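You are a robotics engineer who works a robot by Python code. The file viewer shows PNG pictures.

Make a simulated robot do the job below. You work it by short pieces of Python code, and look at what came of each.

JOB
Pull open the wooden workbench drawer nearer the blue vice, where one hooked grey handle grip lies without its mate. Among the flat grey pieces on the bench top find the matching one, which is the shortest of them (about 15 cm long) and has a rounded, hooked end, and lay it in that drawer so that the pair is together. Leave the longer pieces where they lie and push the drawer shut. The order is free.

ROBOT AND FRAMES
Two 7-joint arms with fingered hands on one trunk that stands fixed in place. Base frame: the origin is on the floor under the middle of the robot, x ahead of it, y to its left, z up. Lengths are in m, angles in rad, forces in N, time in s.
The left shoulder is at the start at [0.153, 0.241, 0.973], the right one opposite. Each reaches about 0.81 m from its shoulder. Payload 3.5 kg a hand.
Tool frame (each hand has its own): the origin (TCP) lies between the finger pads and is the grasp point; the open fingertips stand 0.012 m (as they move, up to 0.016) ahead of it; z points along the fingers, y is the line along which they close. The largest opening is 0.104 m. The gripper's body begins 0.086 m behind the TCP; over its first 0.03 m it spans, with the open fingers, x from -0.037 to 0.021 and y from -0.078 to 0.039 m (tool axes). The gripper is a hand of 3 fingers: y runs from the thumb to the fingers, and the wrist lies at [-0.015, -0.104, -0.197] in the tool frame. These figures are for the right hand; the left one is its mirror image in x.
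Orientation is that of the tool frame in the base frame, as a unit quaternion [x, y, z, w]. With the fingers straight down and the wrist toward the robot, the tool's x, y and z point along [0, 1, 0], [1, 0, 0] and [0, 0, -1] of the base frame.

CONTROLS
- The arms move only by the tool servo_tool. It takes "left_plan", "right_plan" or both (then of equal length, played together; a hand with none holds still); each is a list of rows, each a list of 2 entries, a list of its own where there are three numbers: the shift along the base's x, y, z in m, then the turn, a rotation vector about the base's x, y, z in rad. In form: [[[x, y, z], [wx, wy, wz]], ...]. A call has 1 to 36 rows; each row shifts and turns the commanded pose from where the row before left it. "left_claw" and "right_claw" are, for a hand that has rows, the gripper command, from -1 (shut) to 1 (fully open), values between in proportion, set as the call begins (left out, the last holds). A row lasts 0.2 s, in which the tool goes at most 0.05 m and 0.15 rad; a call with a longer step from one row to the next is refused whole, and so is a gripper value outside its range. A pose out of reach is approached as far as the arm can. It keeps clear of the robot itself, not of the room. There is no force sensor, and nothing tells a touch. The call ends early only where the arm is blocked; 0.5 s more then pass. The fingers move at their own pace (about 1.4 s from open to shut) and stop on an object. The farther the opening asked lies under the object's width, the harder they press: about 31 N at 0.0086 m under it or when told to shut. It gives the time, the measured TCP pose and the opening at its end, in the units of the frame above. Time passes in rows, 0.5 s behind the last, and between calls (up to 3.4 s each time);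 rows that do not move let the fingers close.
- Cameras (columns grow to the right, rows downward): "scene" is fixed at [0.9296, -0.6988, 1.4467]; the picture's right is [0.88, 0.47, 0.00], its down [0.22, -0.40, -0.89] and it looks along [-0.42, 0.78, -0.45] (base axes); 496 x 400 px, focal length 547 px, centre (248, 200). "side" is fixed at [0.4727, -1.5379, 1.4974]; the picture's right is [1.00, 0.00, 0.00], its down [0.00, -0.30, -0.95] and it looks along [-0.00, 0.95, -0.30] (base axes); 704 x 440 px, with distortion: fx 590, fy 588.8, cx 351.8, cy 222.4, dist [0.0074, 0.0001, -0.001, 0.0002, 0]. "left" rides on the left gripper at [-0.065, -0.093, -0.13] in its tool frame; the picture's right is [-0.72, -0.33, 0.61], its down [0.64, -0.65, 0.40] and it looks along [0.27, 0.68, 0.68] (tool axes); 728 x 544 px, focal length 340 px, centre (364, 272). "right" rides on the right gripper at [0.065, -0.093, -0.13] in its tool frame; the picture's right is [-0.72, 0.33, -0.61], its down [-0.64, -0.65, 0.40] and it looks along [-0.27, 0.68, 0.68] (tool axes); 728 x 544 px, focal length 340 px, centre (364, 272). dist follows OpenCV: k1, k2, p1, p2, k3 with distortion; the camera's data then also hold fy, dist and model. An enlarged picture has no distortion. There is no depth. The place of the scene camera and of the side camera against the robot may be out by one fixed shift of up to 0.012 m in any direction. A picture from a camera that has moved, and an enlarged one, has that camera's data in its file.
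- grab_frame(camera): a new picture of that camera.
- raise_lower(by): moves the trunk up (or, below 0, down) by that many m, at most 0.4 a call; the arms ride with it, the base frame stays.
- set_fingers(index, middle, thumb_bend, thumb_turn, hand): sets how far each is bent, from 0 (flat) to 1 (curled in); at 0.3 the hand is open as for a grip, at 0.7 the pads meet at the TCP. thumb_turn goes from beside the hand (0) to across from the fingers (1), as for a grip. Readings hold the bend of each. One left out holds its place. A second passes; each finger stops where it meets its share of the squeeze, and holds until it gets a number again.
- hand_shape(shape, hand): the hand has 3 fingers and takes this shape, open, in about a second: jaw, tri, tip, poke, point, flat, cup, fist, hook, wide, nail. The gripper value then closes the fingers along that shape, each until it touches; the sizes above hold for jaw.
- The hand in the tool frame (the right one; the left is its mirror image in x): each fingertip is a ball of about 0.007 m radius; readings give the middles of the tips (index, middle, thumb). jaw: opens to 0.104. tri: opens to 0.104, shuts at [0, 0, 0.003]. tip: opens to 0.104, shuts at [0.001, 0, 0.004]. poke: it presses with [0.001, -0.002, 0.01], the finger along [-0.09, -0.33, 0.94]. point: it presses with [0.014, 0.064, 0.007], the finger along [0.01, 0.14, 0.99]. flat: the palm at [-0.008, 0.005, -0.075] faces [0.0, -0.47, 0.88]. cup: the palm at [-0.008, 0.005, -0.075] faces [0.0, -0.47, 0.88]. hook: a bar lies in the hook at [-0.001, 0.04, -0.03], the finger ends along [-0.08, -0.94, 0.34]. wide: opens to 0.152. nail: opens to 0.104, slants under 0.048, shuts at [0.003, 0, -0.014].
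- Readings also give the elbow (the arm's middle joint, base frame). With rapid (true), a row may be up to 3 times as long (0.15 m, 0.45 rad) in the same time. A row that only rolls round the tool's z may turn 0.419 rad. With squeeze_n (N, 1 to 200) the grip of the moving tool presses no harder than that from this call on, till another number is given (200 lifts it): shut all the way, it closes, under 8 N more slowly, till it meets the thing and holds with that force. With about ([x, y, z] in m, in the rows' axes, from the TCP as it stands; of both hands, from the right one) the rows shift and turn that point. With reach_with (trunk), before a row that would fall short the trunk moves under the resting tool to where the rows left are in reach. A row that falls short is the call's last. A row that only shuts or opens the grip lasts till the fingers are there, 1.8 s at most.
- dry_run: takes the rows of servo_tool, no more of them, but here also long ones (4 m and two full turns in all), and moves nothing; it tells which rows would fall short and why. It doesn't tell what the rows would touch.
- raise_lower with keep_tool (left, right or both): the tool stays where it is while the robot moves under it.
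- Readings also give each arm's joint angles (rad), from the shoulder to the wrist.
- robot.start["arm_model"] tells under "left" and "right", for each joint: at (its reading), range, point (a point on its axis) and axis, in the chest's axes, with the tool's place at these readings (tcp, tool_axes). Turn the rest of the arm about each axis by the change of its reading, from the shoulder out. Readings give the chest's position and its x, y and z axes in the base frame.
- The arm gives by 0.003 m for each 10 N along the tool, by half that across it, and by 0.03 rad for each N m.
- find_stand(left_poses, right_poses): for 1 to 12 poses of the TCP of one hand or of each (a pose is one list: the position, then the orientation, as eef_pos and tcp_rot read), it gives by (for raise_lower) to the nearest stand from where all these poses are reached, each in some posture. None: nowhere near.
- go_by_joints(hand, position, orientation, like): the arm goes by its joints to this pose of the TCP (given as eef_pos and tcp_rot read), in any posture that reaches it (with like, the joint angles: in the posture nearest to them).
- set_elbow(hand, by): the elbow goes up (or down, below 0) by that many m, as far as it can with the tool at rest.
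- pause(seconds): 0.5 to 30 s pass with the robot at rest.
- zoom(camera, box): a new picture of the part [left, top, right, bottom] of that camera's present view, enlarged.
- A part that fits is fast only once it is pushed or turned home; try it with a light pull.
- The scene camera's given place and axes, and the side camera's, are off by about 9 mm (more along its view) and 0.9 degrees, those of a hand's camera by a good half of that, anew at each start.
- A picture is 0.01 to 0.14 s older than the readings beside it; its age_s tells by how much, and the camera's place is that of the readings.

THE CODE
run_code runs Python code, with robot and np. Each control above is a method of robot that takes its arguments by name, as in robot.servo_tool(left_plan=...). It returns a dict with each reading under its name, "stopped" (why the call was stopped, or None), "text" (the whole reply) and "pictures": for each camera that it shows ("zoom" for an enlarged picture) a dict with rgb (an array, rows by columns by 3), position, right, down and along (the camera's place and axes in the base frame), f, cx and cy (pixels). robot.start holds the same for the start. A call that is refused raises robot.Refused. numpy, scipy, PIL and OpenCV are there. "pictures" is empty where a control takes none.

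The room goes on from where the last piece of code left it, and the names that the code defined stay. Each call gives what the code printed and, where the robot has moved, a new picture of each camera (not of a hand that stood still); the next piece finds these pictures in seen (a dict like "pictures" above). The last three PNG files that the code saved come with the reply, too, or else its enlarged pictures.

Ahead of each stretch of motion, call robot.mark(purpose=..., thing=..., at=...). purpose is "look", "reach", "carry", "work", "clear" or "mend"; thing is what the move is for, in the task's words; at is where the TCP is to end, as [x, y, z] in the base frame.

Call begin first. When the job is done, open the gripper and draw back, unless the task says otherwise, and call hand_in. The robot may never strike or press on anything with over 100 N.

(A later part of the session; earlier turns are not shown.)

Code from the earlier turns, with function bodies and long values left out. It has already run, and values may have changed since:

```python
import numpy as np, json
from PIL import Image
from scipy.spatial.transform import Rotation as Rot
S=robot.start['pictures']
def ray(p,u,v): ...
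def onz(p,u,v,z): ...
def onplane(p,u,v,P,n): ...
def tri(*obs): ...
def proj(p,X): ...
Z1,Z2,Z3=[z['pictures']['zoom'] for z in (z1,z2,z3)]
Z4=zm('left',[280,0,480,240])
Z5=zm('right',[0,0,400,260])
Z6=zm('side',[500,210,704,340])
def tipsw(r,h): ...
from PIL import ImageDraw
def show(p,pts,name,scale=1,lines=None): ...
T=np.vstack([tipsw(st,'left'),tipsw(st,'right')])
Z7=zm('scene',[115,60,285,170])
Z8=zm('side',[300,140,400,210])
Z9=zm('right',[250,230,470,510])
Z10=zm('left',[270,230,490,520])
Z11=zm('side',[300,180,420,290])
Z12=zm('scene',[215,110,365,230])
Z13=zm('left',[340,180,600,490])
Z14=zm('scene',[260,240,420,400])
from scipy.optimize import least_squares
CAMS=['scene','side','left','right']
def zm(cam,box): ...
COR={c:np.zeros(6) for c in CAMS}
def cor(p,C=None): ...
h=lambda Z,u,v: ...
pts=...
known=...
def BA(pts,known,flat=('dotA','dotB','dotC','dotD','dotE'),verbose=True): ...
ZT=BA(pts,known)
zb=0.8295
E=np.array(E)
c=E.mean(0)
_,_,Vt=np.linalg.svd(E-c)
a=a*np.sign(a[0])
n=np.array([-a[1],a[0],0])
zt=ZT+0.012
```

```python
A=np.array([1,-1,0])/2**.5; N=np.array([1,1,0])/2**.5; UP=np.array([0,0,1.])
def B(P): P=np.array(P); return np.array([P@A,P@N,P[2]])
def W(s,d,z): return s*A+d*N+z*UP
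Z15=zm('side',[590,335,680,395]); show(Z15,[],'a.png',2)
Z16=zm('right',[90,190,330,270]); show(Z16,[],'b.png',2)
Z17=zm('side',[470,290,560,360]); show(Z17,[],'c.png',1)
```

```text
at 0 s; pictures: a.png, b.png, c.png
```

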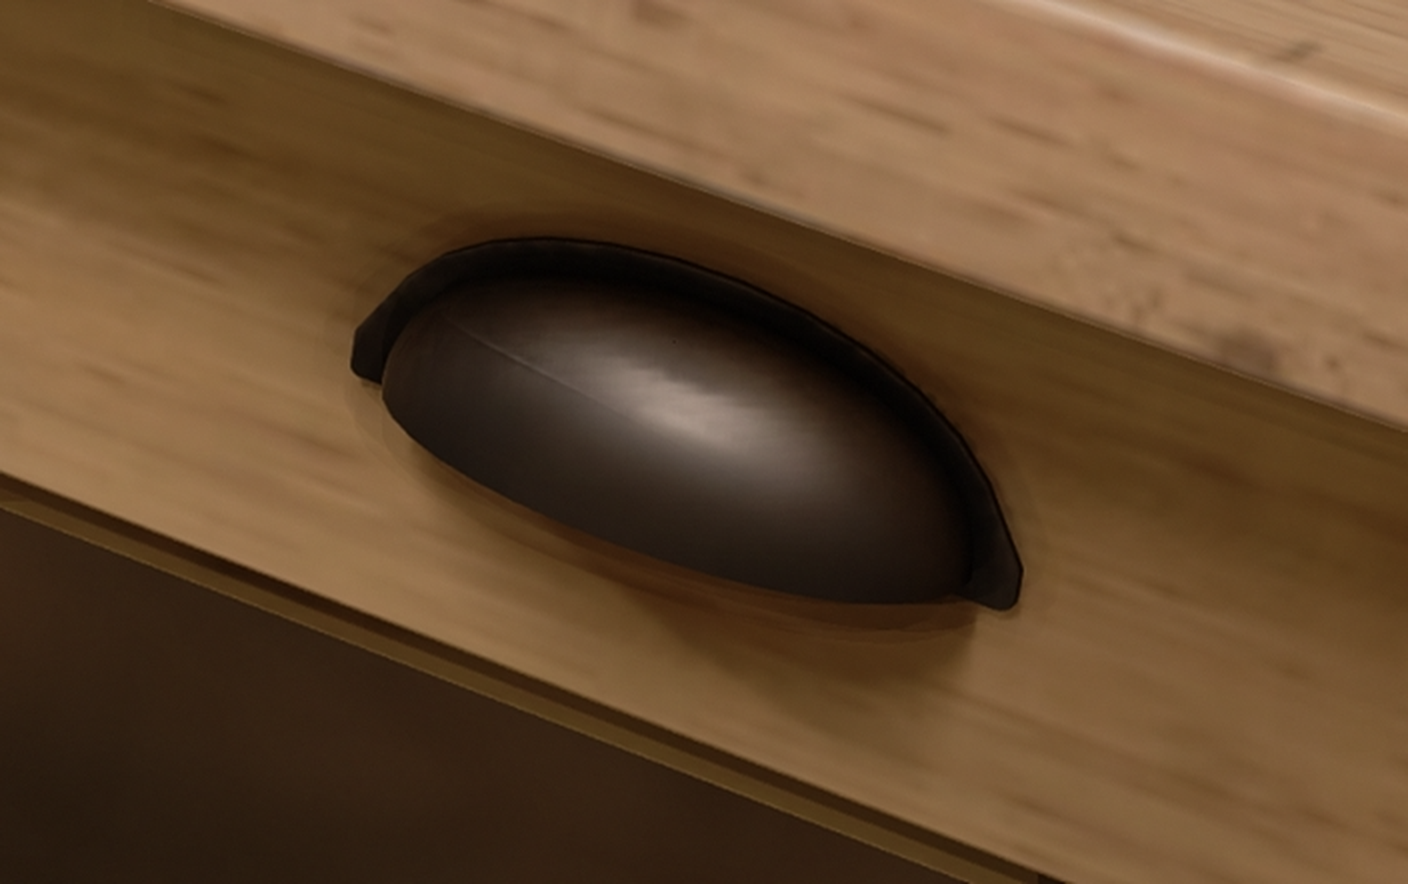

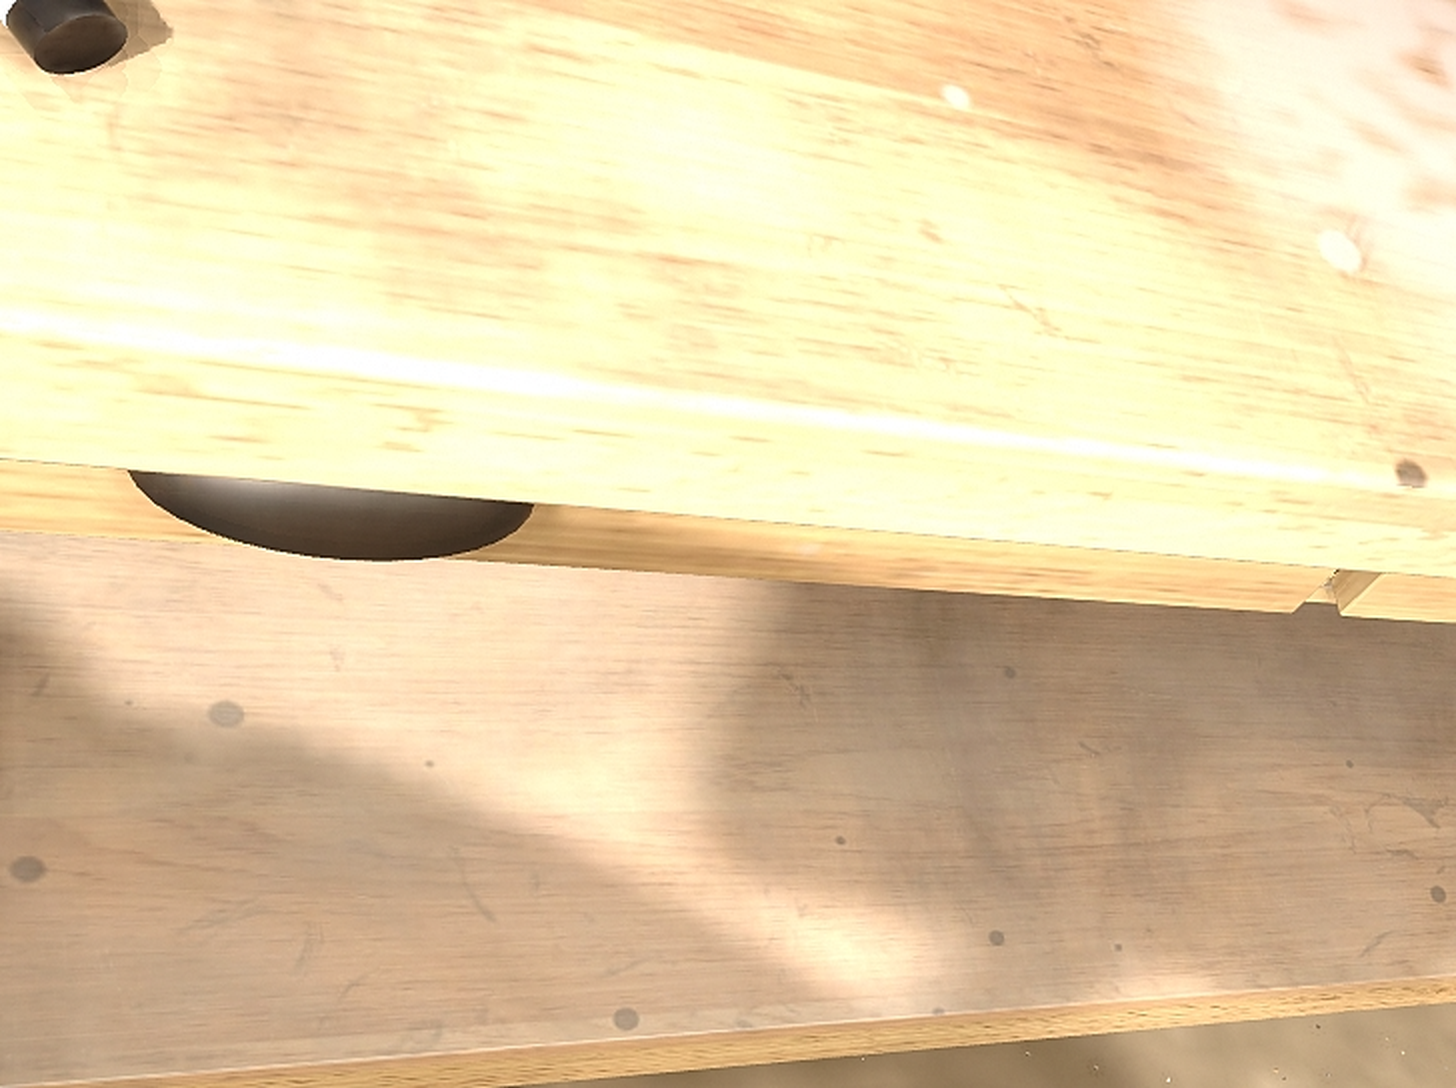

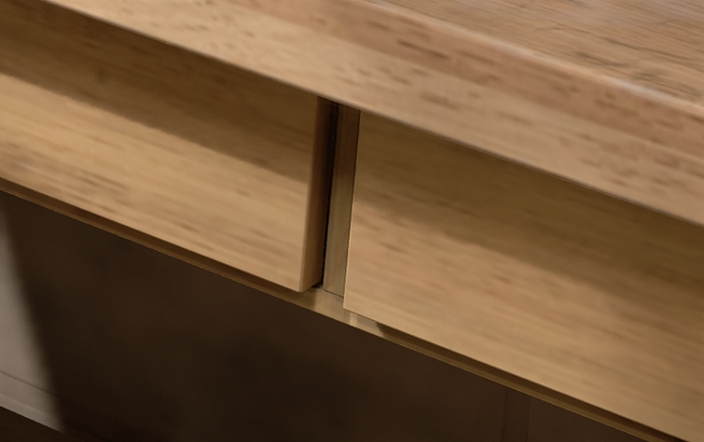

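```python
def TR(*o):
    X,e=tri(*[(cor(p),u,v) for p,u,v in o]); return B(X),e
c1,e=TR((Z17,301,291),h(Z16,1294,613));print('d1 right bottom',c1,e)
c2,e=TR((Z17,344,308),h(Z16,1341,616));print('d2 left bottom',c2,e)
DF=(c1[1]+c2[1])/2
def ond(p,u,v,d): return B(onplane(cor(p),u,v,N*d,N))
def onzb(p,u,v,z): return B(onz(cor(p),u,v,z))
print('left bottom',ond(Z11,611/2,770/2,DF))
print('flange d1',[ond(Z1,u,v,DF-0.002) for u,v in [(231,220),(395,281),(290,172),(310,176)]])
print('flange d2',[ond(Z15,u/2,v/2,DF-0.002) for u,v in [(352,372),(1008,610),(560,238),(690,258),(383,385),(955,597)]])
zr=ond(Z1,395,281,DF-0.002)[2]
print('rim d2',[onzb(Z15,u/2,v/2,ond(Z15,504,305,DF-0.002)[2]) for u,v in [(384,400),(420,445),(500,493),(600,540),(700,576),(800,600),(900,603),(955,597)]])
print('rim d1',[onzb(Z1,u,v,zr) for u,v in [(233,235),(245,249),(270,262),(300,272),(340,279),(380,279)]])
print('rim right cam',[onzb(Z16,u/2,v/2,zr) for u,v in [(130,472),(170,512),(250,545),(330,559),(400,560),(480,545),(532,510)]])
print('rim scene cam',[onzb(Z14,u/2,v/2,zr) for u,v in [(400,260),(392,295),(405,335),(440,373),(490,394)]])
```

```text
d1 right bottom [0.6899 0.5834 0.707 ] [0.0003, 0.0003]
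d2 left bottom [0.7111 0.5835 0.7066] [0.0004, 0.0004]
left bottom [0.0669 0.5835 0.7066]
flange d1 [array([0.3267, 0.5815, 0.7518]), array([0.4298, 0.5815, 0.7511]), array([0.3633, 0.5815, 0.7885]), array([0.3758, 0.5815, 0.79  ])]
flange d2 [array([0.9718, 0.5815, 0.7492]), array([1.0744, 0.5815, 0.7494]), array([1.0006, 0.5815, 0.7855]), array([1.0204, 0.5815, 0.7898]), array([0.9769, 0.5815, 0.7489]), array([1.0666, 0.5815, 0.7483])]
rim d2 [array([0.9793, 0.5759, 0.7494]), array([0.9891, 0.566 , 0.7494]), array([1.0041, 0.5603, 0.7494]), array([1.021 , 0.5572, 0.7494]), array([1.0364, 0.5576, 0.7494]), array([1.0502, 0.5615, 0.7494]), array([1.0616, 0.5716, 0.7494]), array([1.0671, 0.5795, 0.7494])]
rim d1 [array([0.3385, 0.569 , 0.7511]), array([0.3538, 0.5599, 0.7511]), array([0.3725, 0.5564, 0.7511]), array([0.3905, 0.5574, 0.7511]), array([0.4095, 0.5646, 0.7511]), array([0.4232, 0.5782, 0.7511])]
rim right cam [array([0.3346, 0.5777, 0.7511]), array([0.342 , 0.5672, 0.7511]), array([0.3577, 0.5593, 0.7511]), array([0.3744, 0.5567, 0.7511]), array([0.3898, 0.5576, 0.7511]), array([0.4087, 0.5636, 0.7511]), array([0.4224, 0.5756, 0.7511])]
rim scene cam [array([0.3301, 0.5739, 0.7511]), array([0.3501, 0.5615, 0.7511]), array([0.3748, 0.5561, 0.7511]), array([0.4   , 0.5596, 0.7511]), array([0.4172, 0.5727, 0.7511])]
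at 0 s; pictures: none, as the robot has not moved
```

```python
Z18=zm('scene',[385,155,477,225]); show(Z18,[],'a.png',2)
Z19=zm('side',[405,198,475,238]); show(Z19,[],'b.png',2)
print('organiser corner',onzb(Z4,211,348,ZT),onzb(Z2,166,120,ZT),onzb(Z3,288,12,ZT),onzb(Z3,496,162,ZT))
```

```text
organiser corner [0.4193 0.9763 0.8789] [0.0218 0.9774 0.8789] [0.0247 0.9774 0.8789] [0.3379 0.9659 0.8789]
at 0 s; pictures: a.png, b.png
```

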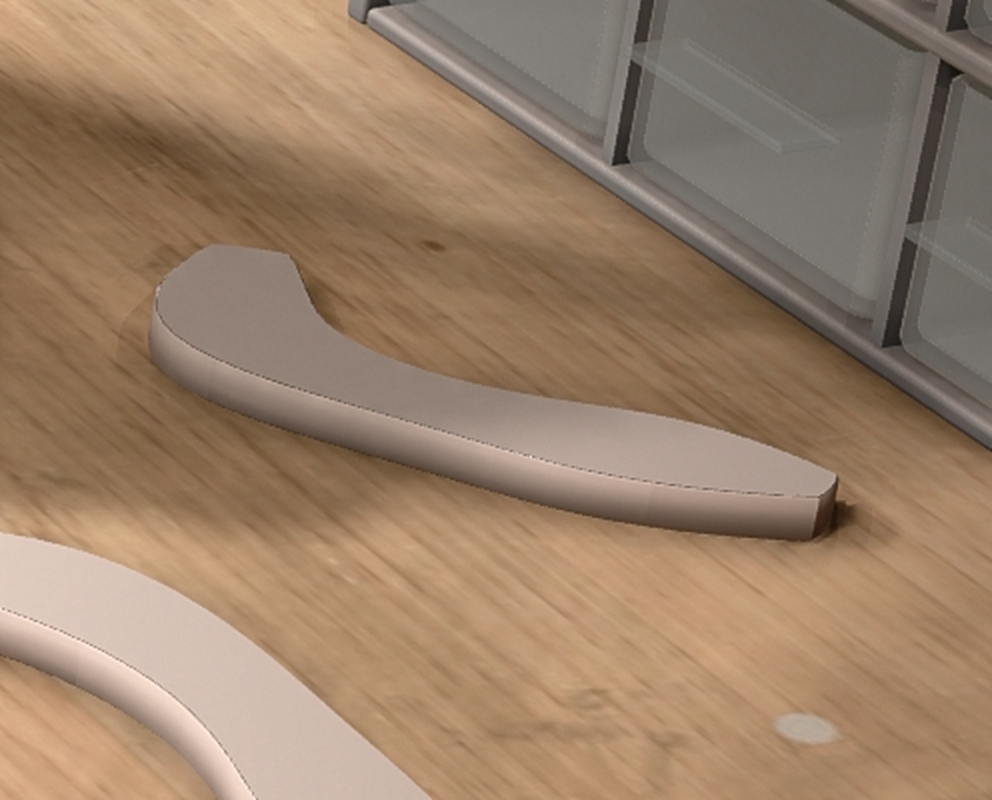

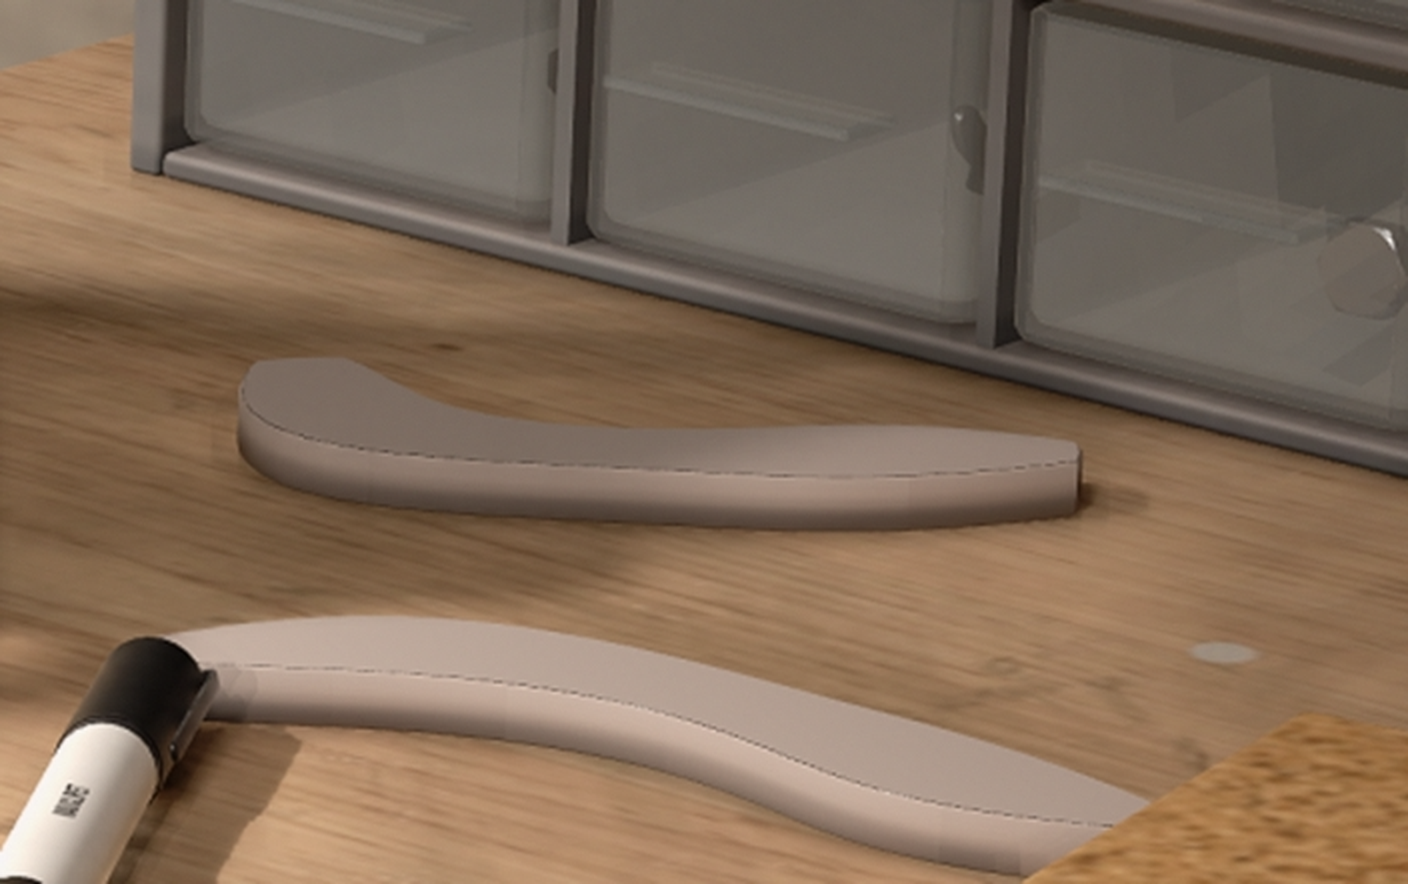

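```python
print(tri((cor(Z18),818/2,497/2),(cor(Z19),1076/2,460/2)), tri((cor(Z18),812/2,540/2),(cor(Z19),1074/2,514/2)), tri((cor(Z18),290/2,256/2),(cor(Z19),350/2,359/2)),tri((cor(Z18),433/2,245/2),(cor(Z19),445/2,346/2)),tri((cor(Z18),806/2,728/2),(cor(Z19),1224/2,652/2)))
out=[(212,246),(180,263),(158,288),(158,312),(180,338),(230,363),(300,390),(400,420),(500,449),(580,470),(650,483),(740,493),(818,497),(836,476),(790,456),(720,430),(640,412),(560,400),(480,388),(410,368),(350,340),(320,315),(290,256)]
PO=np.array([onz(cor(Z18),u/2,v/2,ZT+0.0105) for u,v in out])
out2=[(255,362),(242,390),(260,420),(320,445),(420,458),(550,466),(700,472),(850,477),(980,471),(1076,460),(1076,442),(950,428),(850,426),(700,430),(560,425),(470,410),(410,390),(350,359)]
PO2=np.array([onz(cor(Z19),u/2,v/2,ZT+0.0105) for u,v in out2])
import matplotlib; matplotlib.use('Agg'); import matplotlib.pyplot as plt
plt.figure(figsize=(9,6));plt.plot(PO[:,0],PO[:,1],'.-');plt.plot(PO2[:,0],PO2[:,1],'.-');plt.axis('equal');plt.grid();plt.savefig('a.png');plt.close()
x,y=PO[:,0],PO[:,1];cr=x*np.roll(y,-1)-np.roll(x,-1)*y;print('centroid',((x+np.roll(x,-1))*cr).sum()/3/cr.sum(),((y+np.roll(y,-1))*cr).sum()/3/cr.sum())
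def Rfrom(y,z):
    y=np.array(y,float);z=np.array(z,float);z/=np.linalg.norm(z);y-=z*(y@z);y/=np.linalg.norm(y)
    return Rot.from_matrix(np.array([np.cross(y,z),y,z]).T)
Rg=Rfrom([0.3,0.95,0],[0,0,-1])
print(robot.find_stand(left_poses=[[0.775,0.46,0.886]+list(Rg.as_quat())])['text'])
Rh=Rfrom(-UP,N)
print(robot.find_stand(right_poses=[list(W(0.378,d,0.79))+list(Rh.as_quat()) for d in (0.58,0.45,0.32)])['text'])
```

```text
(array([0.8484, 0.4479, 0.8882]), [0.0006, 0.0006]) (array([0.8488, 0.4491, 0.878 ]), [0.0006, 0.0006]) (array([0.7284, 0.5127, 0.8881]), [0.0003, 0.0003]) (array([0.7514, 0.5563, 0.8775]), [0.0006, 0.0006]) (array([0.8601, 0.3685, 0.8785]), [0.0005, 0.0005])
Traceback (most recent call last):
  File "code12", line 7, in <module>
    import matplotlib; matplotlib.use('Agg'); import matplotlib.pyplot as plt
    ^^^^^^^^^^^^^^^^^
ModuleNotFoundError: No module named 'matplotlib'
at 0 s; pictures: none, as the robot has not moved
```

```python
def plot(Ls,name,c,sc=4000,size=(900,600)):
    im=Image.new('RGB',size,'white');d=ImageDraw.Draw(im)
    f=lambda P:(size[0]/2+(P[0]-c[0])*sc,size[1]/2-(P[1]-c[1])*sc)
    step=0.02 if sc>2000 else 0.1
    for g in np.arange(-1,1.5,step):
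        d.line([f((g,-2)),f((g,2))],fill=(220,220,220));d.line([f((-2,g)),f((2,g))],fill=(220,220,220))
        d.text((f((g,0))[0],2),'%.2f'%g,fill=0);d.text((2,f((0,g))[1]),'%.2f'%g,fill=0)
    for L,col in zip(Ls,['red','blue','green','orange','black','purple']*5):
        d.line([f(P) for P in list(L)+[L[0]]],fill=col,width=2)
    im.save(name)
plot([PO,PO2],'a.png',(0.78,0.47))
x,y=PO[:,0],PO[:,1];cr=x*np.roll(y,-1)-np.roll(x,-1)*y;print('centroid',((x+np.roll(x,-1))*cr).sum()/3/cr.sum(),((y+np.roll(y,-1))*cr).sum()/3/cr.sum())
def Rfrom(y,z):
    y=np.array(y,float);z=np.array(z,float);z/=np.linalg.norm(z);y-=z*(y@z);y/=np.linalg.norm(y)
    return Rot.from_matrix(np.array([np.cross(y,z),y,z]).T)
Rg=Rfrom([0.3,0.95,0],[0,0,-1])
print(robot.find_stand(left_poses=[[0.775,0.46,0.886]+list(Rg.as_quat())]))
Rh=Rfrom(-UP,N)
print(robot.find_stand(right_poses=[list(W(0.378,d,0.79))+list(Rh.as_quat()) for d in (0.58,0.45,0.32)]))
```

```text
centroid 0.7696655834510947 0.4619854911321349
{'stopped': None, 'text': 'by: None', 'by': None, 'pictures': {}}
{'stopped': None, 'text': 'by: 0.1', 'by': 0.1, 'pictures': {}}
at 0 s; pictures: scene, side, a.png
```

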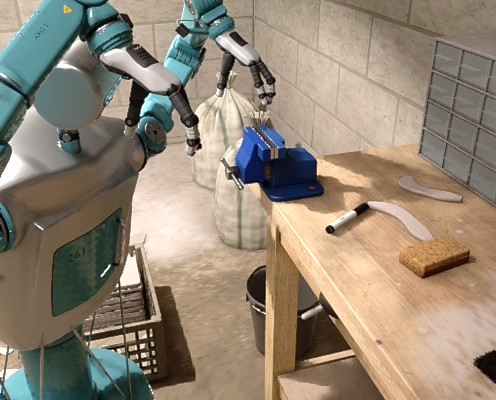

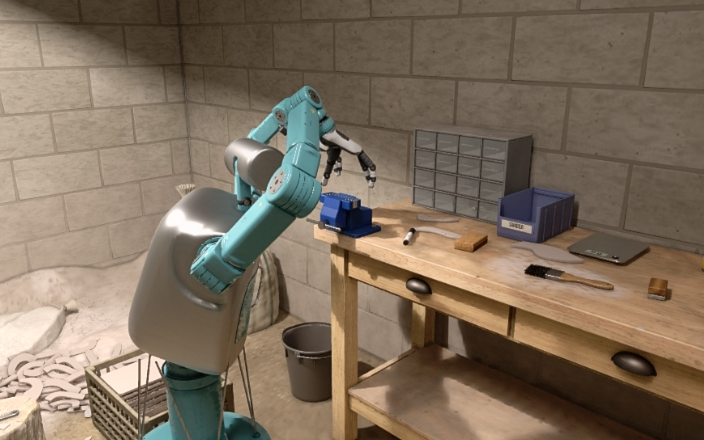

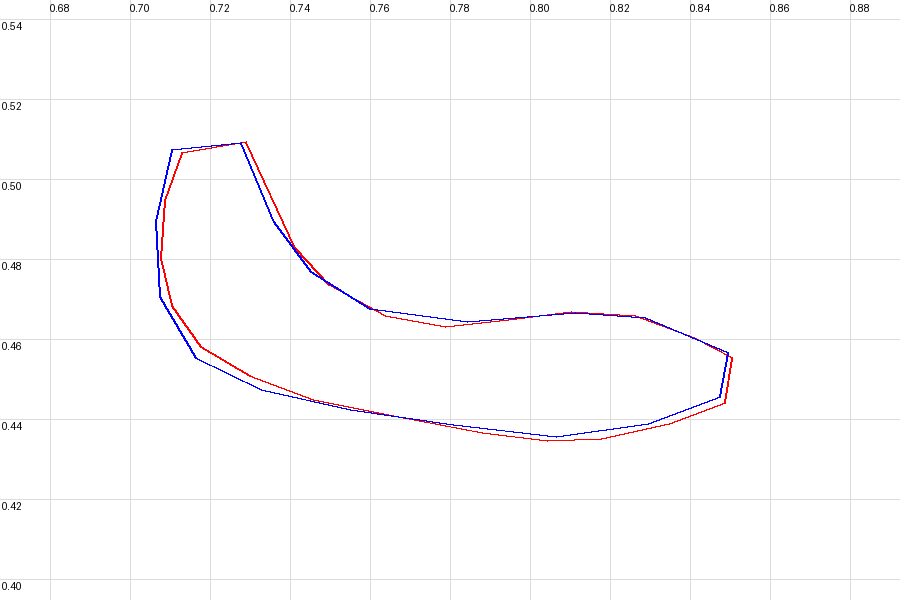

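```python
AM=robot.start['arm_model']
last=dict(robot.start)
def chest(r=None):
    r=r or last
    return np.array(r['chest position']),np.array(r['chest axes']).T
def fk(hd,q,r=None):
    m=AM[hd];R=np.eye(3);t=np.zeros(3);P=[]
    for i in range(7):
        p=np.array(m['point'][i]);ax=np.array(m['axis'][i]);ax=ax/np.linalg.norm(ax)
        P.append(R@p+t)
        Ri=Rot.from_rotvec(ax*(q[i]-m['at'][i])).as_matrix()
        t=R@(p-Ri@p)+t;R=R@Ri
    c,C=chest(r)
    return c+C@(R@np.array(m['tcp'])+t),C@R@np.array(m['tool_axes']).T,np.array([c+C@p for p in P])
for hd in('left','right'):
    p,R,P=fk(hd,last[hd+'_joint angles']);print(p,Rot.from_matrix(R).as_quat(),P,last[hd+'_elbow'])
def ik(hd,p,Rt,q0,r=None,w=0.002):
    rg=np.array(AM[hd]['range'])
    def f(q):
        a,R,_=fk(hd,q,r);return np.r_[a-p,0.2*(Rot.from_matrix(R)*Rt.inv()).as_rotvec(),w*(q-q0)]
    s=least_squares(f,np.clip(q0,rg[:,0]+.02,rg[:,1]-.02),bounds=(rg[:,0]+.01,rg[:,1]-.01))
    return s.x,np.linalg.norm(s.fun[:6])
for th,P in [(27,(0.749,0.4585)),(35,(0.743,0.462)),(45,(0.735,0.467)),(20,(0.757,0.455))]:
    t=np.radians(th);Rg=Rfrom([np.sin(t),np.cos(t),0],[0,0,-1])
    print(th,robot.find_stand(left_poses=[[*P,z]+list(Rg.as_quat()) for z in (0.889,)])['by'],robot.find_stand(left_poses=[[*P,z]+list(Rg.as_quat()) for z in (0.889,0.95)])['by'],ik('left',np.array([*P,0.889]),Rg,np.array(last['left_joint angles'])))
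for d in (0.58,0.5,0.45,0.4,0.35,0.32):
    print(d,robot.find_stand(right_poses=[list(W(0.378,d,0.79))+list(Rh.as_quat())])['by'])
```

```text
[0.367  0.3446 1.0785] [ 0.7073  0.707   0.0004 -0.0004] [[0.1524 0.1739 0.9736]
 [0.1524 0.2409 0.9736]
 [0.1334 0.3236 1.0049]
 [0.1042 0.5111 1.1018]
 [0.1563 0.4763 1.1713]
 [0.2626 0.3595 1.2757]
 [0.2958 0.3596 1.2318]] [0.1061, 0.5094, 1.1031]
[ 0.4611 -0.0824  1.1466] [ 0.7073  0.7069 -0.0008  0.0004] [[ 0.1523 -0.1731  0.9736]
 [ 0.1523 -0.2401  0.9736]
 [ 0.2118 -0.2738  1.0328]
 [ 0.35   -0.328   1.1858]
 [ 0.3649 -0.261   1.2494]
 [ 0.3569 -0.0972  1.344 ]
 [ 0.3898 -0.0973  1.3   ]] [0.3486, -0.329, 1.1853]
27 None None (array([-0.8999,  2.5556,  1.3405,  0.7443,  1.1736, -1.4793,  1.231 ]), np.float64(0.001231991285454479))
35 0.0 None (array([-0.6723,  2.5556,  0.7897,  0.8784,  1.6022, -1.2243,  1.1869]), np.float64(0.0001746066649628577))
45 0.0 0.0 (array([-0.5258,  2.5556,  0.5016,  1.0062,  1.8298, -1.0037,  1.0371]), np.float64(7.435808858260633e-05))
20 None None (array([-0.9811,  2.5556,  1.5474,  0.7604,  0.9842, -1.572 ,  1.3293]), np.float64(0.013162711956004585))
0.58 0.0
0.5 0.0
0.45 0.0
0.4 0.0
0.35 0.0
0.32 0.1
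at 0 s; pictures: scene, side
```

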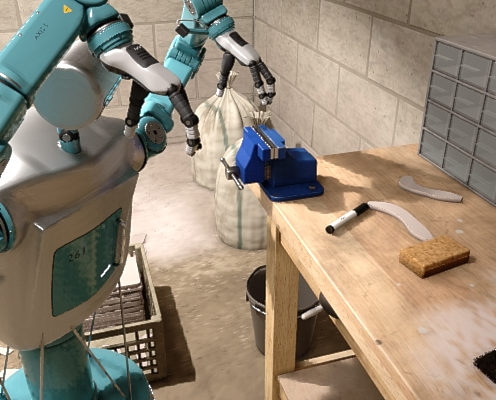

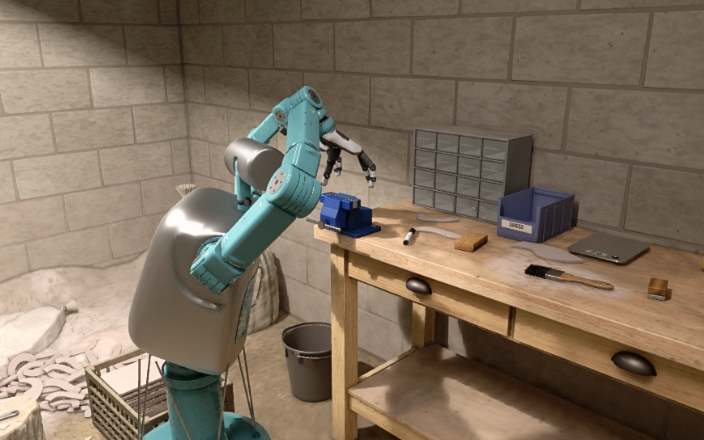

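```python
from scipy.spatial.transform import Slerp
def pose(hd,r=None):
    r=r or last
    return np.array(r[hd+'_eef_pos']),Rot.from_quat(r[hd+'_tcp_rot'])
def seg(p0,R0,p1,R1,n=None,vs=0.04,ws=0.13):
    rv=(R1*R0.inv()).as_rotvec();dp=np.array(p1)-p0
    n=n or max(1,int(np.ceil(max(np.linalg.norm(dp)/vs,np.linalg.norm(rv)/ws))))
    return [[list(map(float,dp/n)),list(map(float,rv/n))] for _ in range(n)]
p0,R0=pose('right')
print((Rh*R0.inv()).as_rotvec())
rows=seg(p0,R0,W(0.378,0.48,0.76),Rh)+seg(W(0.378,0.48,0.76),Rh,W(0.378,0.58,0.76),Rh)+seg(W(0.378,0.58,0.76),Rh,W(0.378,0.58,0.79),Rh)+seg(W(0.378,0.58,0.79),Rh,W(0.378,0.32,0.79),Rh)
print(len(rows));print(robot.dry_run(right_plan=rows))
rng=np.random.default_rng(0)
rg=np.array(AM['right']['range'])
for d in (0.58,0.33):
    sol=[]
    for i in range(25):
        q,e=ik('right',W(0.378,d,0.79),Rh,rng.uniform(rg[:,0],rg[:,1]),w=0.0005)
        if e<1e-3: sol.append(np.r_[q,fk('right',q)[2][3]])
    sol=np.array(sol);print(d);print(np.round(sol[np.argsort(sol[:,-1])],2))
```

```text
[ 1.7602  0.7262 -1.7581]
31
{'stopped': None, 'text': 'right hand would fall short: row 31 (row 31: joint 4, 7 at its end (1 is at the shoulder); short by 0.021 m and 0.0 rad; the last pose is in reach with the trunk moved by 0.05 m; with reach_with the robot looks for a place from which the rows are in reach)\nright fingertips at the last pose, as now bent (base frame): [[0.501, -0.042, 0.733], [0.489, -0.03, 0.732], [0.496, -0.039, 0.85]]', 'right hand would fall short': 'row 31 (row 31: joint 4, 7 at its end (1 is at the shoulder); short by 0.021 m and 0.0 rad; the last pose is in reach with the trunk moved by 0.05 m; with reach_with the robot looks for a place from which the rows are in reach)', 'right fingertips at the last pose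, as now bent (base frame)': [[0.501, -0.042, 0.733], [0.489, -0.03, 0.732], [0.496, -0.039, 0.85]], 'pictures': {}}
0.58
[[ 0.94 -0.39 -0.45  1.52  0.13 -1.29  2.94  0.32 -0.11  0.76]
 [ 1.07 -0.2  -0.67  1.52 -2.85  1.24  0.04  0.35 -0.16  0.76]
 [ 1.07 -0.2  -0.67  1.52 -2.85  1.24  0.04  0.35 -0.16  0.76]
 [ 1.07 -0.2  -0.67  1.52 -2.85  1.24  0.04  0.35 -0.16  0.76]
 [ 1.18 -0.09 -0.83  1.52  0.4  -1.18 -2.93  0.38 -0.19  0.78]
 [ 1.18 -0.08 -0.84  1.52 -2.74  1.18  0.22  0.38 -0.19  0.78]
 [ 1.28 -0.   -0.97  1.52 -2.66  1.12  0.35  0.4  -0.21  0.8 ]
 [ 1.68  0.14 -1.49  1.52 -2.46  0.87  0.81  0.44 -0.25  0.89]
 [ 2.19  0.01 -2.14  1.52 -2.45  0.49  1.51  0.45 -0.22  1.03]
 [ 2.45 -0.24 -2.53  1.52  0.18 -0.3  -0.67  0.42 -0.15  1.09]]
0.33
Traceback (most recent call last):
  File "code15", line 21, in <module>
    sol=np.array(sol);print(d);print(np.round(sol[np.argsort(sol[:,-1])],2))
                                                             ~~~^^^^^^
IndexError: too many indices for array: array is 1-dimensional, but 2 were indexed
at 0 s; pictures: scene, side
```

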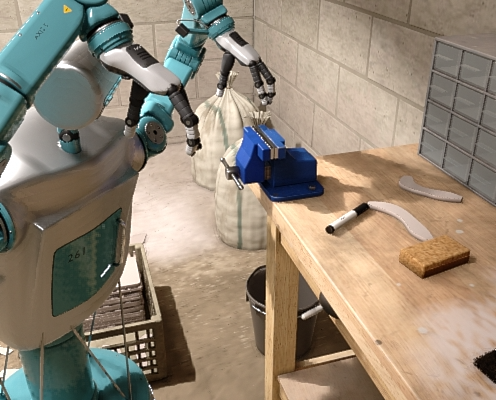

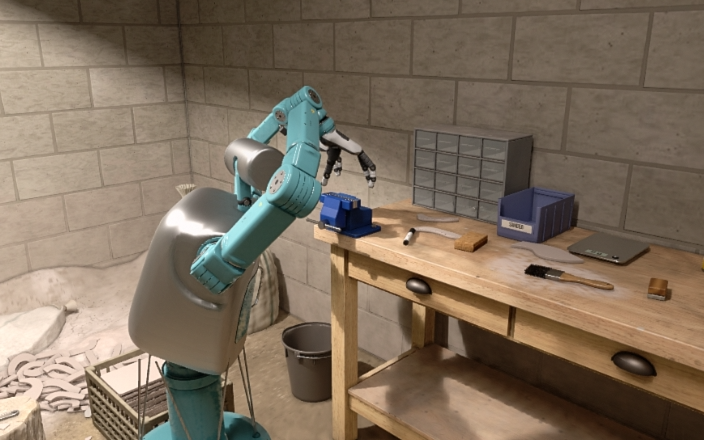

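```python
import time
t0=time.time()
Rd=Rfrom([1,0,0],[0,0,-1])
def fs(xw,zw): return robot.find_stand(left_poses=[[xw+0.104,0.226,zw-0.197]+list(Rd.as_quat())])['by']
for zw in (1.1,1.25,1.4,1.6):
    o=[]
    for xw in (0.55,0.6,0.63,0.66,0.69,0.72):
        b=fs(xw,zw);o.append((xw,b))
        if b is None: break
    print(zw,o,round(time.time()-t0))
```

```text
1.1 [(0.55, 0.0), (0.6, 0.0), (0.63, 0.0), (0.66, 0.0), (0.69, 0.0), (0.72, None)] 1
1.25 [(0.55, 0.1), (0.6, 0.1), (0.63, 0.0), (0.66, None)] 2
1.4 [(0.55, 0.3), (0.6, None)] 2
1.6 [(0.55, 0.6), (0.6, None)] 3
at 0 s; pictures: scene, side
```

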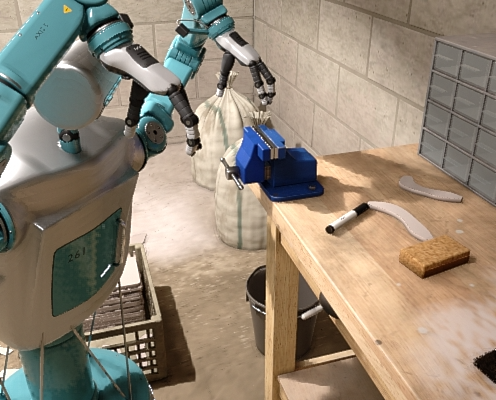

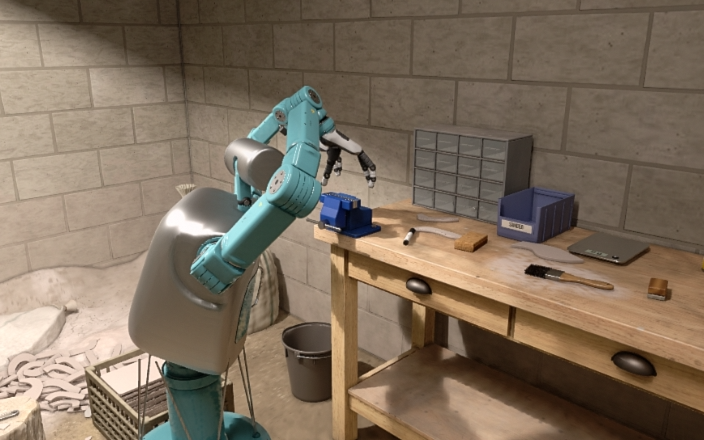

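```python
BOX={'jaws':((0.005,0.49,0.88),(0.155,0.555,1.005)),'vbody':((0.03,0.47,0.88),(0.13,0.65,0.965)),'vhandle':((-0.005,0.44,0.91),(0.165,0.47,0.94)),
'top':((-0.05,0.532,0.83),(1.5,1.2,0.879)),'org':((0.02,0.975,0.879),(0.42,1.15,1.16))}
def bd(P,b):
    p=B(P);return np.linalg.norm(np.maximum(0,np.maximum(np.array(b[0])-p,p-np.array(b[1]))))
def clear(hd,q,r=None):
    p,R,P=fk(hd,q,r)
    L=[P[1]+(P[3]-P[1])*t for t in np.linspace(0,1,12)]+[P[3]+(P[5]-P[3])*t for t in np.linspace(0,1,12)]
    ds={k:min(bd(X,b) for X in L) for k,b in BOX.items()}
    k=min(ds,key=ds.get);return k,round(float(ds[k]),3)
def family(hd,p,R,n=30):
    rg=np.array(AM[hd]['range']);sol=[]
    for i in range(n):
        q,e=ik(hd,np.array(p),R,rng.uniform(rg[:,0],rg[:,1]),w=0.0003)
        if e<1e-3: sol.append((q,fk(hd,q)[2][3],clear(hd,q)))
    sol.sort(key=lambda s:s[1][2])
    for q,e,c in sol: print(np.round(q,2),np.round(e,2),c)
t=np.radians(40);Rg=Rfrom([np.sin(t),np.cos(t),0],[0,0,-1])
family('left',[0.739,0.464,0.889],Rg)
print()
family('left',W(0.3,0.46,0.73),Rg,20)
p0,R0=pose('left')
rows=seg(p0,R0,[0.70,0.44,1.0],Rg)+seg(np.array([0.70,0.44,1.0]),Rg,[0.739,0.464,0.93],Rg)+seg(np.array([0.739,0.464,0.93]),Rg,[0.739,0.464,0.889],Rg)
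print(robot.dry_run(left_plan=rows)['text'])
```

```text
[ 1.7   0.27  0.1   0.95 -0.37 -1.7   0.42] [0.44 0.32 0.93] ('jaws', 0.0)
[ 1.7   0.29  0.07  0.95  2.81  1.7  -2.7 ] [0.44 0.33 0.93] ('jaws', 0.0)
[ 1.69  0.31  0.01  0.95 -0.27 -1.71  0.47] [0.44 0.33 0.93] ('jaws', 0.0)
[ 1.7   0.31  0.03  0.95  2.85  1.71 -2.68] [0.44 0.33 0.93] ('jaws', 0.0)
[ 1.7   0.24  0.17  0.95 -0.44 -1.68  0.39] [0.44 0.32 0.93] ('jaws', 0.0)
[ 1.7   0.41 -0.2   0.95 -0.06 -1.73  0.58] [0.43 0.36 0.93] ('jaws', 0.0)
[ 1.71  0.42 -0.21  0.95 -0.04 -1.73  0.58] [0.43 0.36 0.93] ('jaws', 0.0)
[ 1.73  0.14  0.37  0.95 -0.65 -1.63  0.29] [0.45 0.29 0.93] ('jaws', 0.0)
[ 1.71  0.44 -0.25  0.95 -0.   -1.73  0.6 ] [0.43 0.36 0.93] ('jaws', 0.0)
[ 1.73  0.13  0.39  0.95 -0.67 -1.62  0.29] [0.45 0.29 0.93] ('jaws', 0.0)
[ 1.8   0.6  -0.67  0.95  0.39 -1.69  0.8 ] [0.41 0.4  0.96] ('jaws', 0.001)
[-1.14  2.43  1.95  0.95  0.79 -1.58  0.97] [0.4  0.42 1.  ] ('jaws', 0.025)
[ 2.08 -0.16  1.37  0.95 -1.59 -1.18  0.08] [0.45 0.22 1.02] ('jaws', 0.021)
[-0.81  2.42  1.22  0.95  1.28 -1.35  1.11] [0.38 0.42 1.05] ('jaws', 0.049)
[ 2.35  0.71 -1.96  0.95 -1.83  1.33 -2.03] [0.38 0.42 1.06] ('jaws', 0.05)
[ 2.45  0.67 -2.21  0.95 -1.65  1.24 -2.02] [0.38 0.41 1.08] ('jaws', 0.058)
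[ 2.52  0.62 -2.41  0.95  1.64 -1.16  1.13] [0.38 0.4  1.09] ('jaws', 0.065)
[-0.59  2.55  0.63  0.95 -1.42  1.11 -2.02] [0.38 0.39 1.1 ] ('jaws', 0.069)
[-0.59  2.56  0.63  0.95 -1.42  1.11 -2.02] [0.38 0.39 1.1 ] ('jaws', 0.069)
[-0.59  2.56  0.63  0.95 -1.41  1.11 -2.02] [0.38 0.39 1.1 ] ('jaws', 0.069)
[-0.59  2.56  0.63  0.95  1.73 -1.11  1.12] [0.38 0.39 1.1 ] ('jaws', 0.069)
[-0.59  2.56  0.63  0.95  1.73 -1.11  1.12] [0.38 0.39 1.1 ] ('jaws', 0.07)
[-0.59  2.56  0.63  0.95  1.73 -1.11  1.12] [0.38 0.39 1.1 ] ('jaws', 0.07)
[ 2.56  0.57 -2.56  0.95 -1.38  1.09 -2.02] [0.38 0.39 1.1 ] ('jaws', 0.071)
[ 2.56  0.57 -2.56  0.95 -1.38  1.09 -2.02] [0.38 0.39 1.1 ] ('jaws', 0.071)
[ 2.53  0.01  2.46  0.95 -2.85 -0.76  0.46] [0.42 0.26 1.12] ('jaws', 0.1)

[ 1.89  0.36 -1.66  1.98 -2.08  2.   -0.72] [0.44 0.32 0.95] ('jaws', 0.0)
[ 1.89  0.36 -1.66  1.98  1.06 -2.    2.42] [0.44 0.32 0.95] ('jaws', 0.0)
[ 2.13  0.31 -1.91  1.98 -1.9   1.77 -0.62] [0.44 0.31 1.02] ('jaws', 0.0)
[ 2.3   0.24 -2.1   1.98  1.36 -1.58  2.58] [0.44 0.29 1.06] ('jaws', 0.029)
[ 2.56  0.04 -2.37  1.98  1.56 -1.24  2.62] [0.41 0.23 1.13] ('jaws', 0.093)
every row is in reach
left fingertips at the last pose, as now bent (base frame): [[0.78, 0.502, 0.886], [0.768, 0.514, 0.885], [0.701, 0.417, 0.887]]
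at 0 s; pictures: scene, side
```

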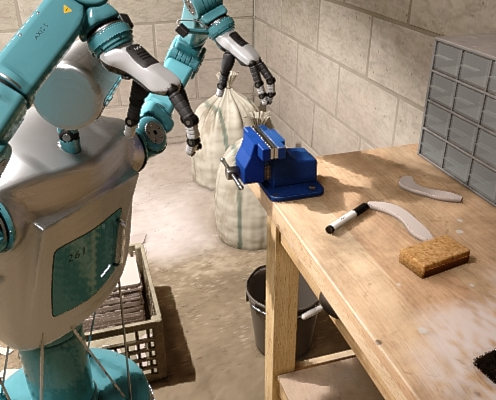

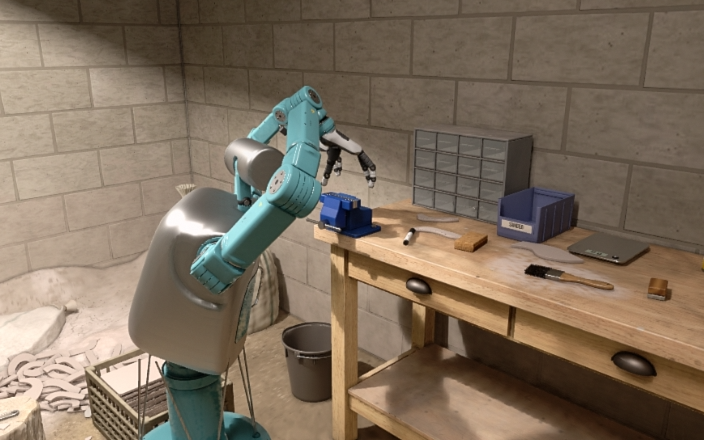

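```python
def bis(zw,ok,lo,hi):
    for i in range(7):
        m=(lo+hi)/2
        if ok(fs(m,zw)): lo=m
        else: hi=m
    return lo
for zw in (0.974,1.1,1.2):
    x=bis(zw,lambda b:b==0.0,0.6,0.76);print('by0',zw,x,np.hypot(x-0.152,zw-0.974), fs(x+0.004,zw))
for zw in (1.3,1.35,1.4,1.5):
    x=bis(zw,lambda b:b is not None,0.5,0.7);print('any',zw,x,fs(x,zw))
for zw in (0.8,0.9):
    x=bis(zw,lambda b:b is not None,0.6,0.85);print('any',zw,x,fs(x,zw))
```

```text
by0 0.974 0.70625 0.55425 None
by0 1.1 0.6912499999999999 0.5537748301430825 None
by0 1.2 0.6575 0.5537203716678663 None
any 1.3 0.6156250000000001 0.1
any 1.35 0.5984375 0.2
any 1.4 0.5874999999999999 0.3
any 1.5 0.5765625 0.5
any 0.8 0.678125 0.0
any 0.9 0.7015625 0.0
at 0 s; pictures: scene, side
```

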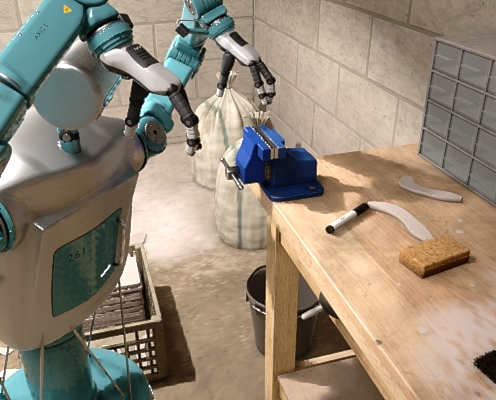

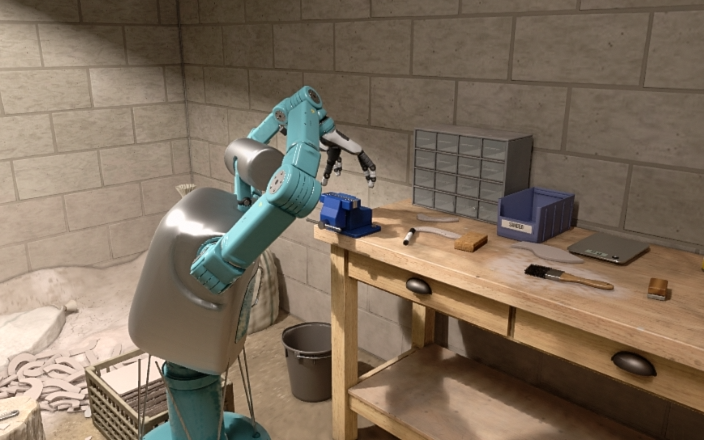

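```python
def fake(by):
    th=np.radians(21.85-73*by);c,s=np.cos(th),np.sin(th)
    return {'chest position':[0.36*s,0,0.981+by],'chest axes':[[c,0,-s],[0,1,0],[s,0,c]]}
def family(hd,p,R,n=30,r=None):
    rg=np.array(AM[hd]['range']);sol=[]
    for i in range(n):
        q,e=ik(hd,np.array(p),R,rng.uniform(rg[:,0],rg[:,1]),r=r,w=0.0003)
        if e<1e-3: sol.append((q,fk(hd,q,r)[2][3],clear(hd,q,r)))
    sol.sort(key=lambda s:s[1][2])
    for q,e,c in sol: print(np.round(q,2),np.round(e,2),c)
def Rgrasp(yaw,roll):
    t=np.radians(yaw);y=np.array([np.sin(t),np.cos(t),0])
    return Rot.from_rotvec(-y*np.radians(roll))*Rfrom(y,[0,0,-1])
r=fake(0.1)
Rg=Rgrasp(40,12);print(Rg.as_matrix())
family('left',[0.739,0.464,0.889],Rg,25,r);print()
family('left',W(0.35,0.45,0.73),Rgrasp(40,12),30,r);print()
family('left',W(0.35,0.45,0.73),Rgrasp(75,12),30,r);print()
family('right',W(0.378,0.58,0.79),Rh,12,r);print()
family('right',W(0.378,0.32,0.79),Rh,12,r)
```

```text
[[-0.7493  0.6428  0.1593]
 [ 0.6287  0.766  -0.1336]
 [-0.2079  0.     -0.9781]]
[ 1.4   0.25  0.26  0.88 -0.29 -1.37  0.52] [0.39 0.32 0.98] ('jaws', 0.0)
[ 1.4   0.25  0.27  0.88  2.85  1.36 -2.62] [0.39 0.32 0.98] ('jaws', 0.0)
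[ 1.41  0.23  0.31  0.88  2.81  1.36 -2.64] [0.39 0.32 0.98] ('jaws', 0.0)
[ 1.4   0.47 -0.24  0.88  0.16 -1.38  0.77] [0.37 0.37 0.99] ('jaws', 0.0)
[ 1.5   0.06  0.73  0.88 -0.7  -1.26  0.32] [0.4  0.28 1.  ] ('jaws', 0.003)
[ 1.5   0.06  0.73  0.88 -0.7  -1.26  0.32] [0.4  0.28 1.  ] ('jaws', 0.003)
[ 1.52  0.04  0.8   0.88 -0.76 -1.23  0.29] [0.4  0.27 1.01] ('jaws', 0.008)
[ 1.47  0.6  -0.6   0.88  0.45 -1.33  0.92] [0.36 0.4  1.01] ('jaws', 0.019)
[ 1.47  0.61 -0.63  0.88 -2.67  1.33 -2.21] [0.36 0.4  1.01] ('jaws', 0.021)
[ 1.5   0.64 -0.73  0.88 -2.59  1.31 -2.17] [0.36 0.41 1.02] ('jaws', 0.029)
[ 2.    0.73 -1.98  0.88 -1.8   0.96 -1.9 ] [0.35 0.42 1.11] ('jaws', 0.103)
[-1.07  2.44  0.99  0.88 -1.68  0.9  -1.88] [0.35 0.42 1.12] ('jaws', 0.112)
[ 2.09  0.69 -2.2   0.88  1.49 -0.88  1.26] [0.35 0.41 1.12] ('jaws', 0.114)
[ 2.11  0.68 -2.26  0.88  1.54 -0.86  1.26] [0.35 0.41 1.13] ('jaws', 0.117)
[-0.94  2.55  0.57  0.88  1.8  -0.74  1.25] [0.36 0.4  1.15] ('jaws', 0.13)
[-0.94  2.55  0.56  0.88  1.82 -0.73  1.24] [0.36 0.4  1.15] ('jaws', 0.13)
[-0.94  2.55  0.56  0.88 -1.32  0.73 -1.9 ] [0.36 0.4  1.15] ('jaws', 0.13)

[ 0.53 -0.38 -0.35  1.65 -0.8  -1.6   1.14] [0.21 0.12 0.82] ('vhandle', 0.149)
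[ 0.53 -0.39 -0.35  1.65 -0.81 -1.59  1.13] [0.21 0.12 0.82] ('vhandle', 0.15)
[ 0.53 -0.39 -0.35  1.65 -0.81 -1.59  1.13] [0.21 0.12 0.82] ('vhandle', 0.15)
[ 0.79  0.01 -0.78  1.65  2.85  1.86 -1.57] [0.28 0.22 0.83] ('vhandle', 0.099)
[ 0.83  0.06 -0.85  1.65 -0.21 -1.88  1.64] [0.29 0.24 0.83] ('vhandle', 0.09)
[ 0.91  0.12 -0.95  1.65 -0.09 -1.89  1.75] [0.31 0.25 0.85] ('vhandle', 0.072)
[ 0.96  0.15 -1.02  1.65 -0.01 -1.9   1.82] [0.32 0.26 0.86] ('vhandle', 0.057)
[ 1.18  0.25 -1.3   1.65 -2.85  1.86 -1.06] [0.35 0.29 0.9 ] ('vhandle', 0.005)
[ 1.18  0.25 -1.3   1.65 -2.85  1.86 -1.06] [0.35 0.29 0.9 ] ('vhandle', 0.005)
[ 1.54  0.26 -1.74  1.65 -2.47  1.69 -0.72] [0.39 0.29 0.99] ('jaws', 0.005)
[ 1.6   0.25 -1.82  1.65  0.74 -1.64  2.47] [0.4  0.29 1.  ] ('jaws', 0.004)
[ 1.62  0.25 -1.84  1.65 -2.39  1.63 -0.66] [0.4  0.29 1.01] ('jaws', 0.004)
[ 1.88  0.13 -2.17  1.65 -2.14  1.4  -0.47] [0.41 0.25 1.08] ('jaws', 0.06)
[ 1.97  0.05 -2.3   1.65 -2.04  1.29 -0.4 ] [0.41 0.24 1.1 ] ('jaws', 0.082)
[ 2.14 -0.15 -2.56  1.65 -1.84  1.02 -0.29] [0.4  0.18 1.15] ('vhandle', 0.128)

[ 0.47 -0.33 -0.21  1.82 -0.38 -1.42  0.44] [0.2  0.14 0.8 ] ('vhandle', 0.093)
[ 0.46 -0.39 -0.16  1.82 -0.42 -1.39  0.38] [0.19 0.12 0.81] ('vhandle', 0.095)
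[ 1.05  0.43 -1.14  1.82 -2.85  1.47 -1.67] [0.32 0.34 0.88] ('vhandle', 0.012)
[ 1.05  0.43 -1.14  1.82 -2.85  1.47 -1.67] [0.32 0.34 0.88] ('vhandle', 0.012)
[ 1.05  0.43 -1.14  1.82 -2.85  1.47 -1.67] [0.32 0.34 0.88] ('vhandle', 0.012)
[ 1.05  0.43 -1.14  1.82 -2.85  1.47 -1.67] [0.32 0.34 0.88] ('vhandle', 0.012)
[ 1.2   0.48 -1.33  1.82  0.38 -1.42  1.62] [0.34 0.36 0.92] ('vbody', 0.0)
[ 1.38  0.5  -1.56  1.82 -2.67  1.35 -1.36] [0.36 0.36 0.96] ('jaws', 0.0)
[ 1.63  0.47 -1.86  1.82  0.58 -1.23  1.99] [0.38 0.35 1.01] ('jaws', 0.0)
[ 1.64  0.47 -1.87  1.82  0.59 -1.23  2.  ] [0.38 0.35 1.02] ('jaws', 0.0)
[ 1.78  0.42 -2.05  1.82 -2.5   1.14 -1.01] [0.4  0.34 1.05] ('jaws', 0.011)
[ 1.87  0.37 -2.17  1.82  0.67 -1.08  2.22] [0.4  0.33 1.07] ('jaws', 0.025)
[ 1.89  0.35 -2.2   1.82  0.68 -1.06  2.25] [0.4  0.32 1.08] ('jaws', 0.028)

[ 0.88 -0.28 -0.53  1.12 -2.85  0.89 -0.22] [ 0.3  -0.14  0.86] ('top', 0.15)
[ 0.83 -0.39 -0.35  1.12  0.19 -0.92  2.76] [ 0.28 -0.12  0.86] ('top', 0.15)
[ 0.83 -0.39 -0.35  1.12  0.19 -0.92  2.76] [ 0.28 -0.12  0.86] ('top', 0.15)
[ 0.83 -0.39 -0.35  1.12  0.19 -0.92  2.76] [ 0.28 -0.12  0.86] ('top', 0.15)
[ 0.83 -0.39 -0.35  1.12  0.19 -0.92  2.76] [ 0.28 -0.12  0.86] ('top', 0.15)
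[ 0.83 -0.39 -0.35  1.12  0.19 -0.92  2.76] [ 0.28 -0.12  0.86] ('top', 0.15)
[ 1.15 -0.04 -1.1   1.12 -2.6   0.73  0.27] [ 0.35 -0.2   0.9 ] ('top', 0.15)

[ 0.12 -0.04 -0.25  2.24  0.39 -1.32  2.63] [ 0.1  -0.22  0.77] ('vhandle', 0.374)
[ 0.24  0.29 -0.46  2.24  0.42 -1.16  2.99] [ 0.13 -0.31  0.78] ('vhandle', 0.374)
[ 0.72  0.74 -1.07  2.24 -2.82  0.91  0.56] [ 0.23 -0.42  0.87] ('vhandle', 0.374)
[ 0.83  0.77 -1.2   2.24 -2.85  0.89  0.67] [ 0.25 -0.43  0.89] ('vhandle', 0.374)
[ 1.1   0.82 -1.49  2.24  0.2  -0.84 -2.21] [ 0.28 -0.44  0.93] ('vhandle', 0.374)
[ 1.41  0.8  -1.84  2.24  0.08 -0.8  -1.9 ] [ 0.32 -0.44  0.98] ('vhandle', 0.374)
at 0 s; pictures: none, as the robot has not moved
```

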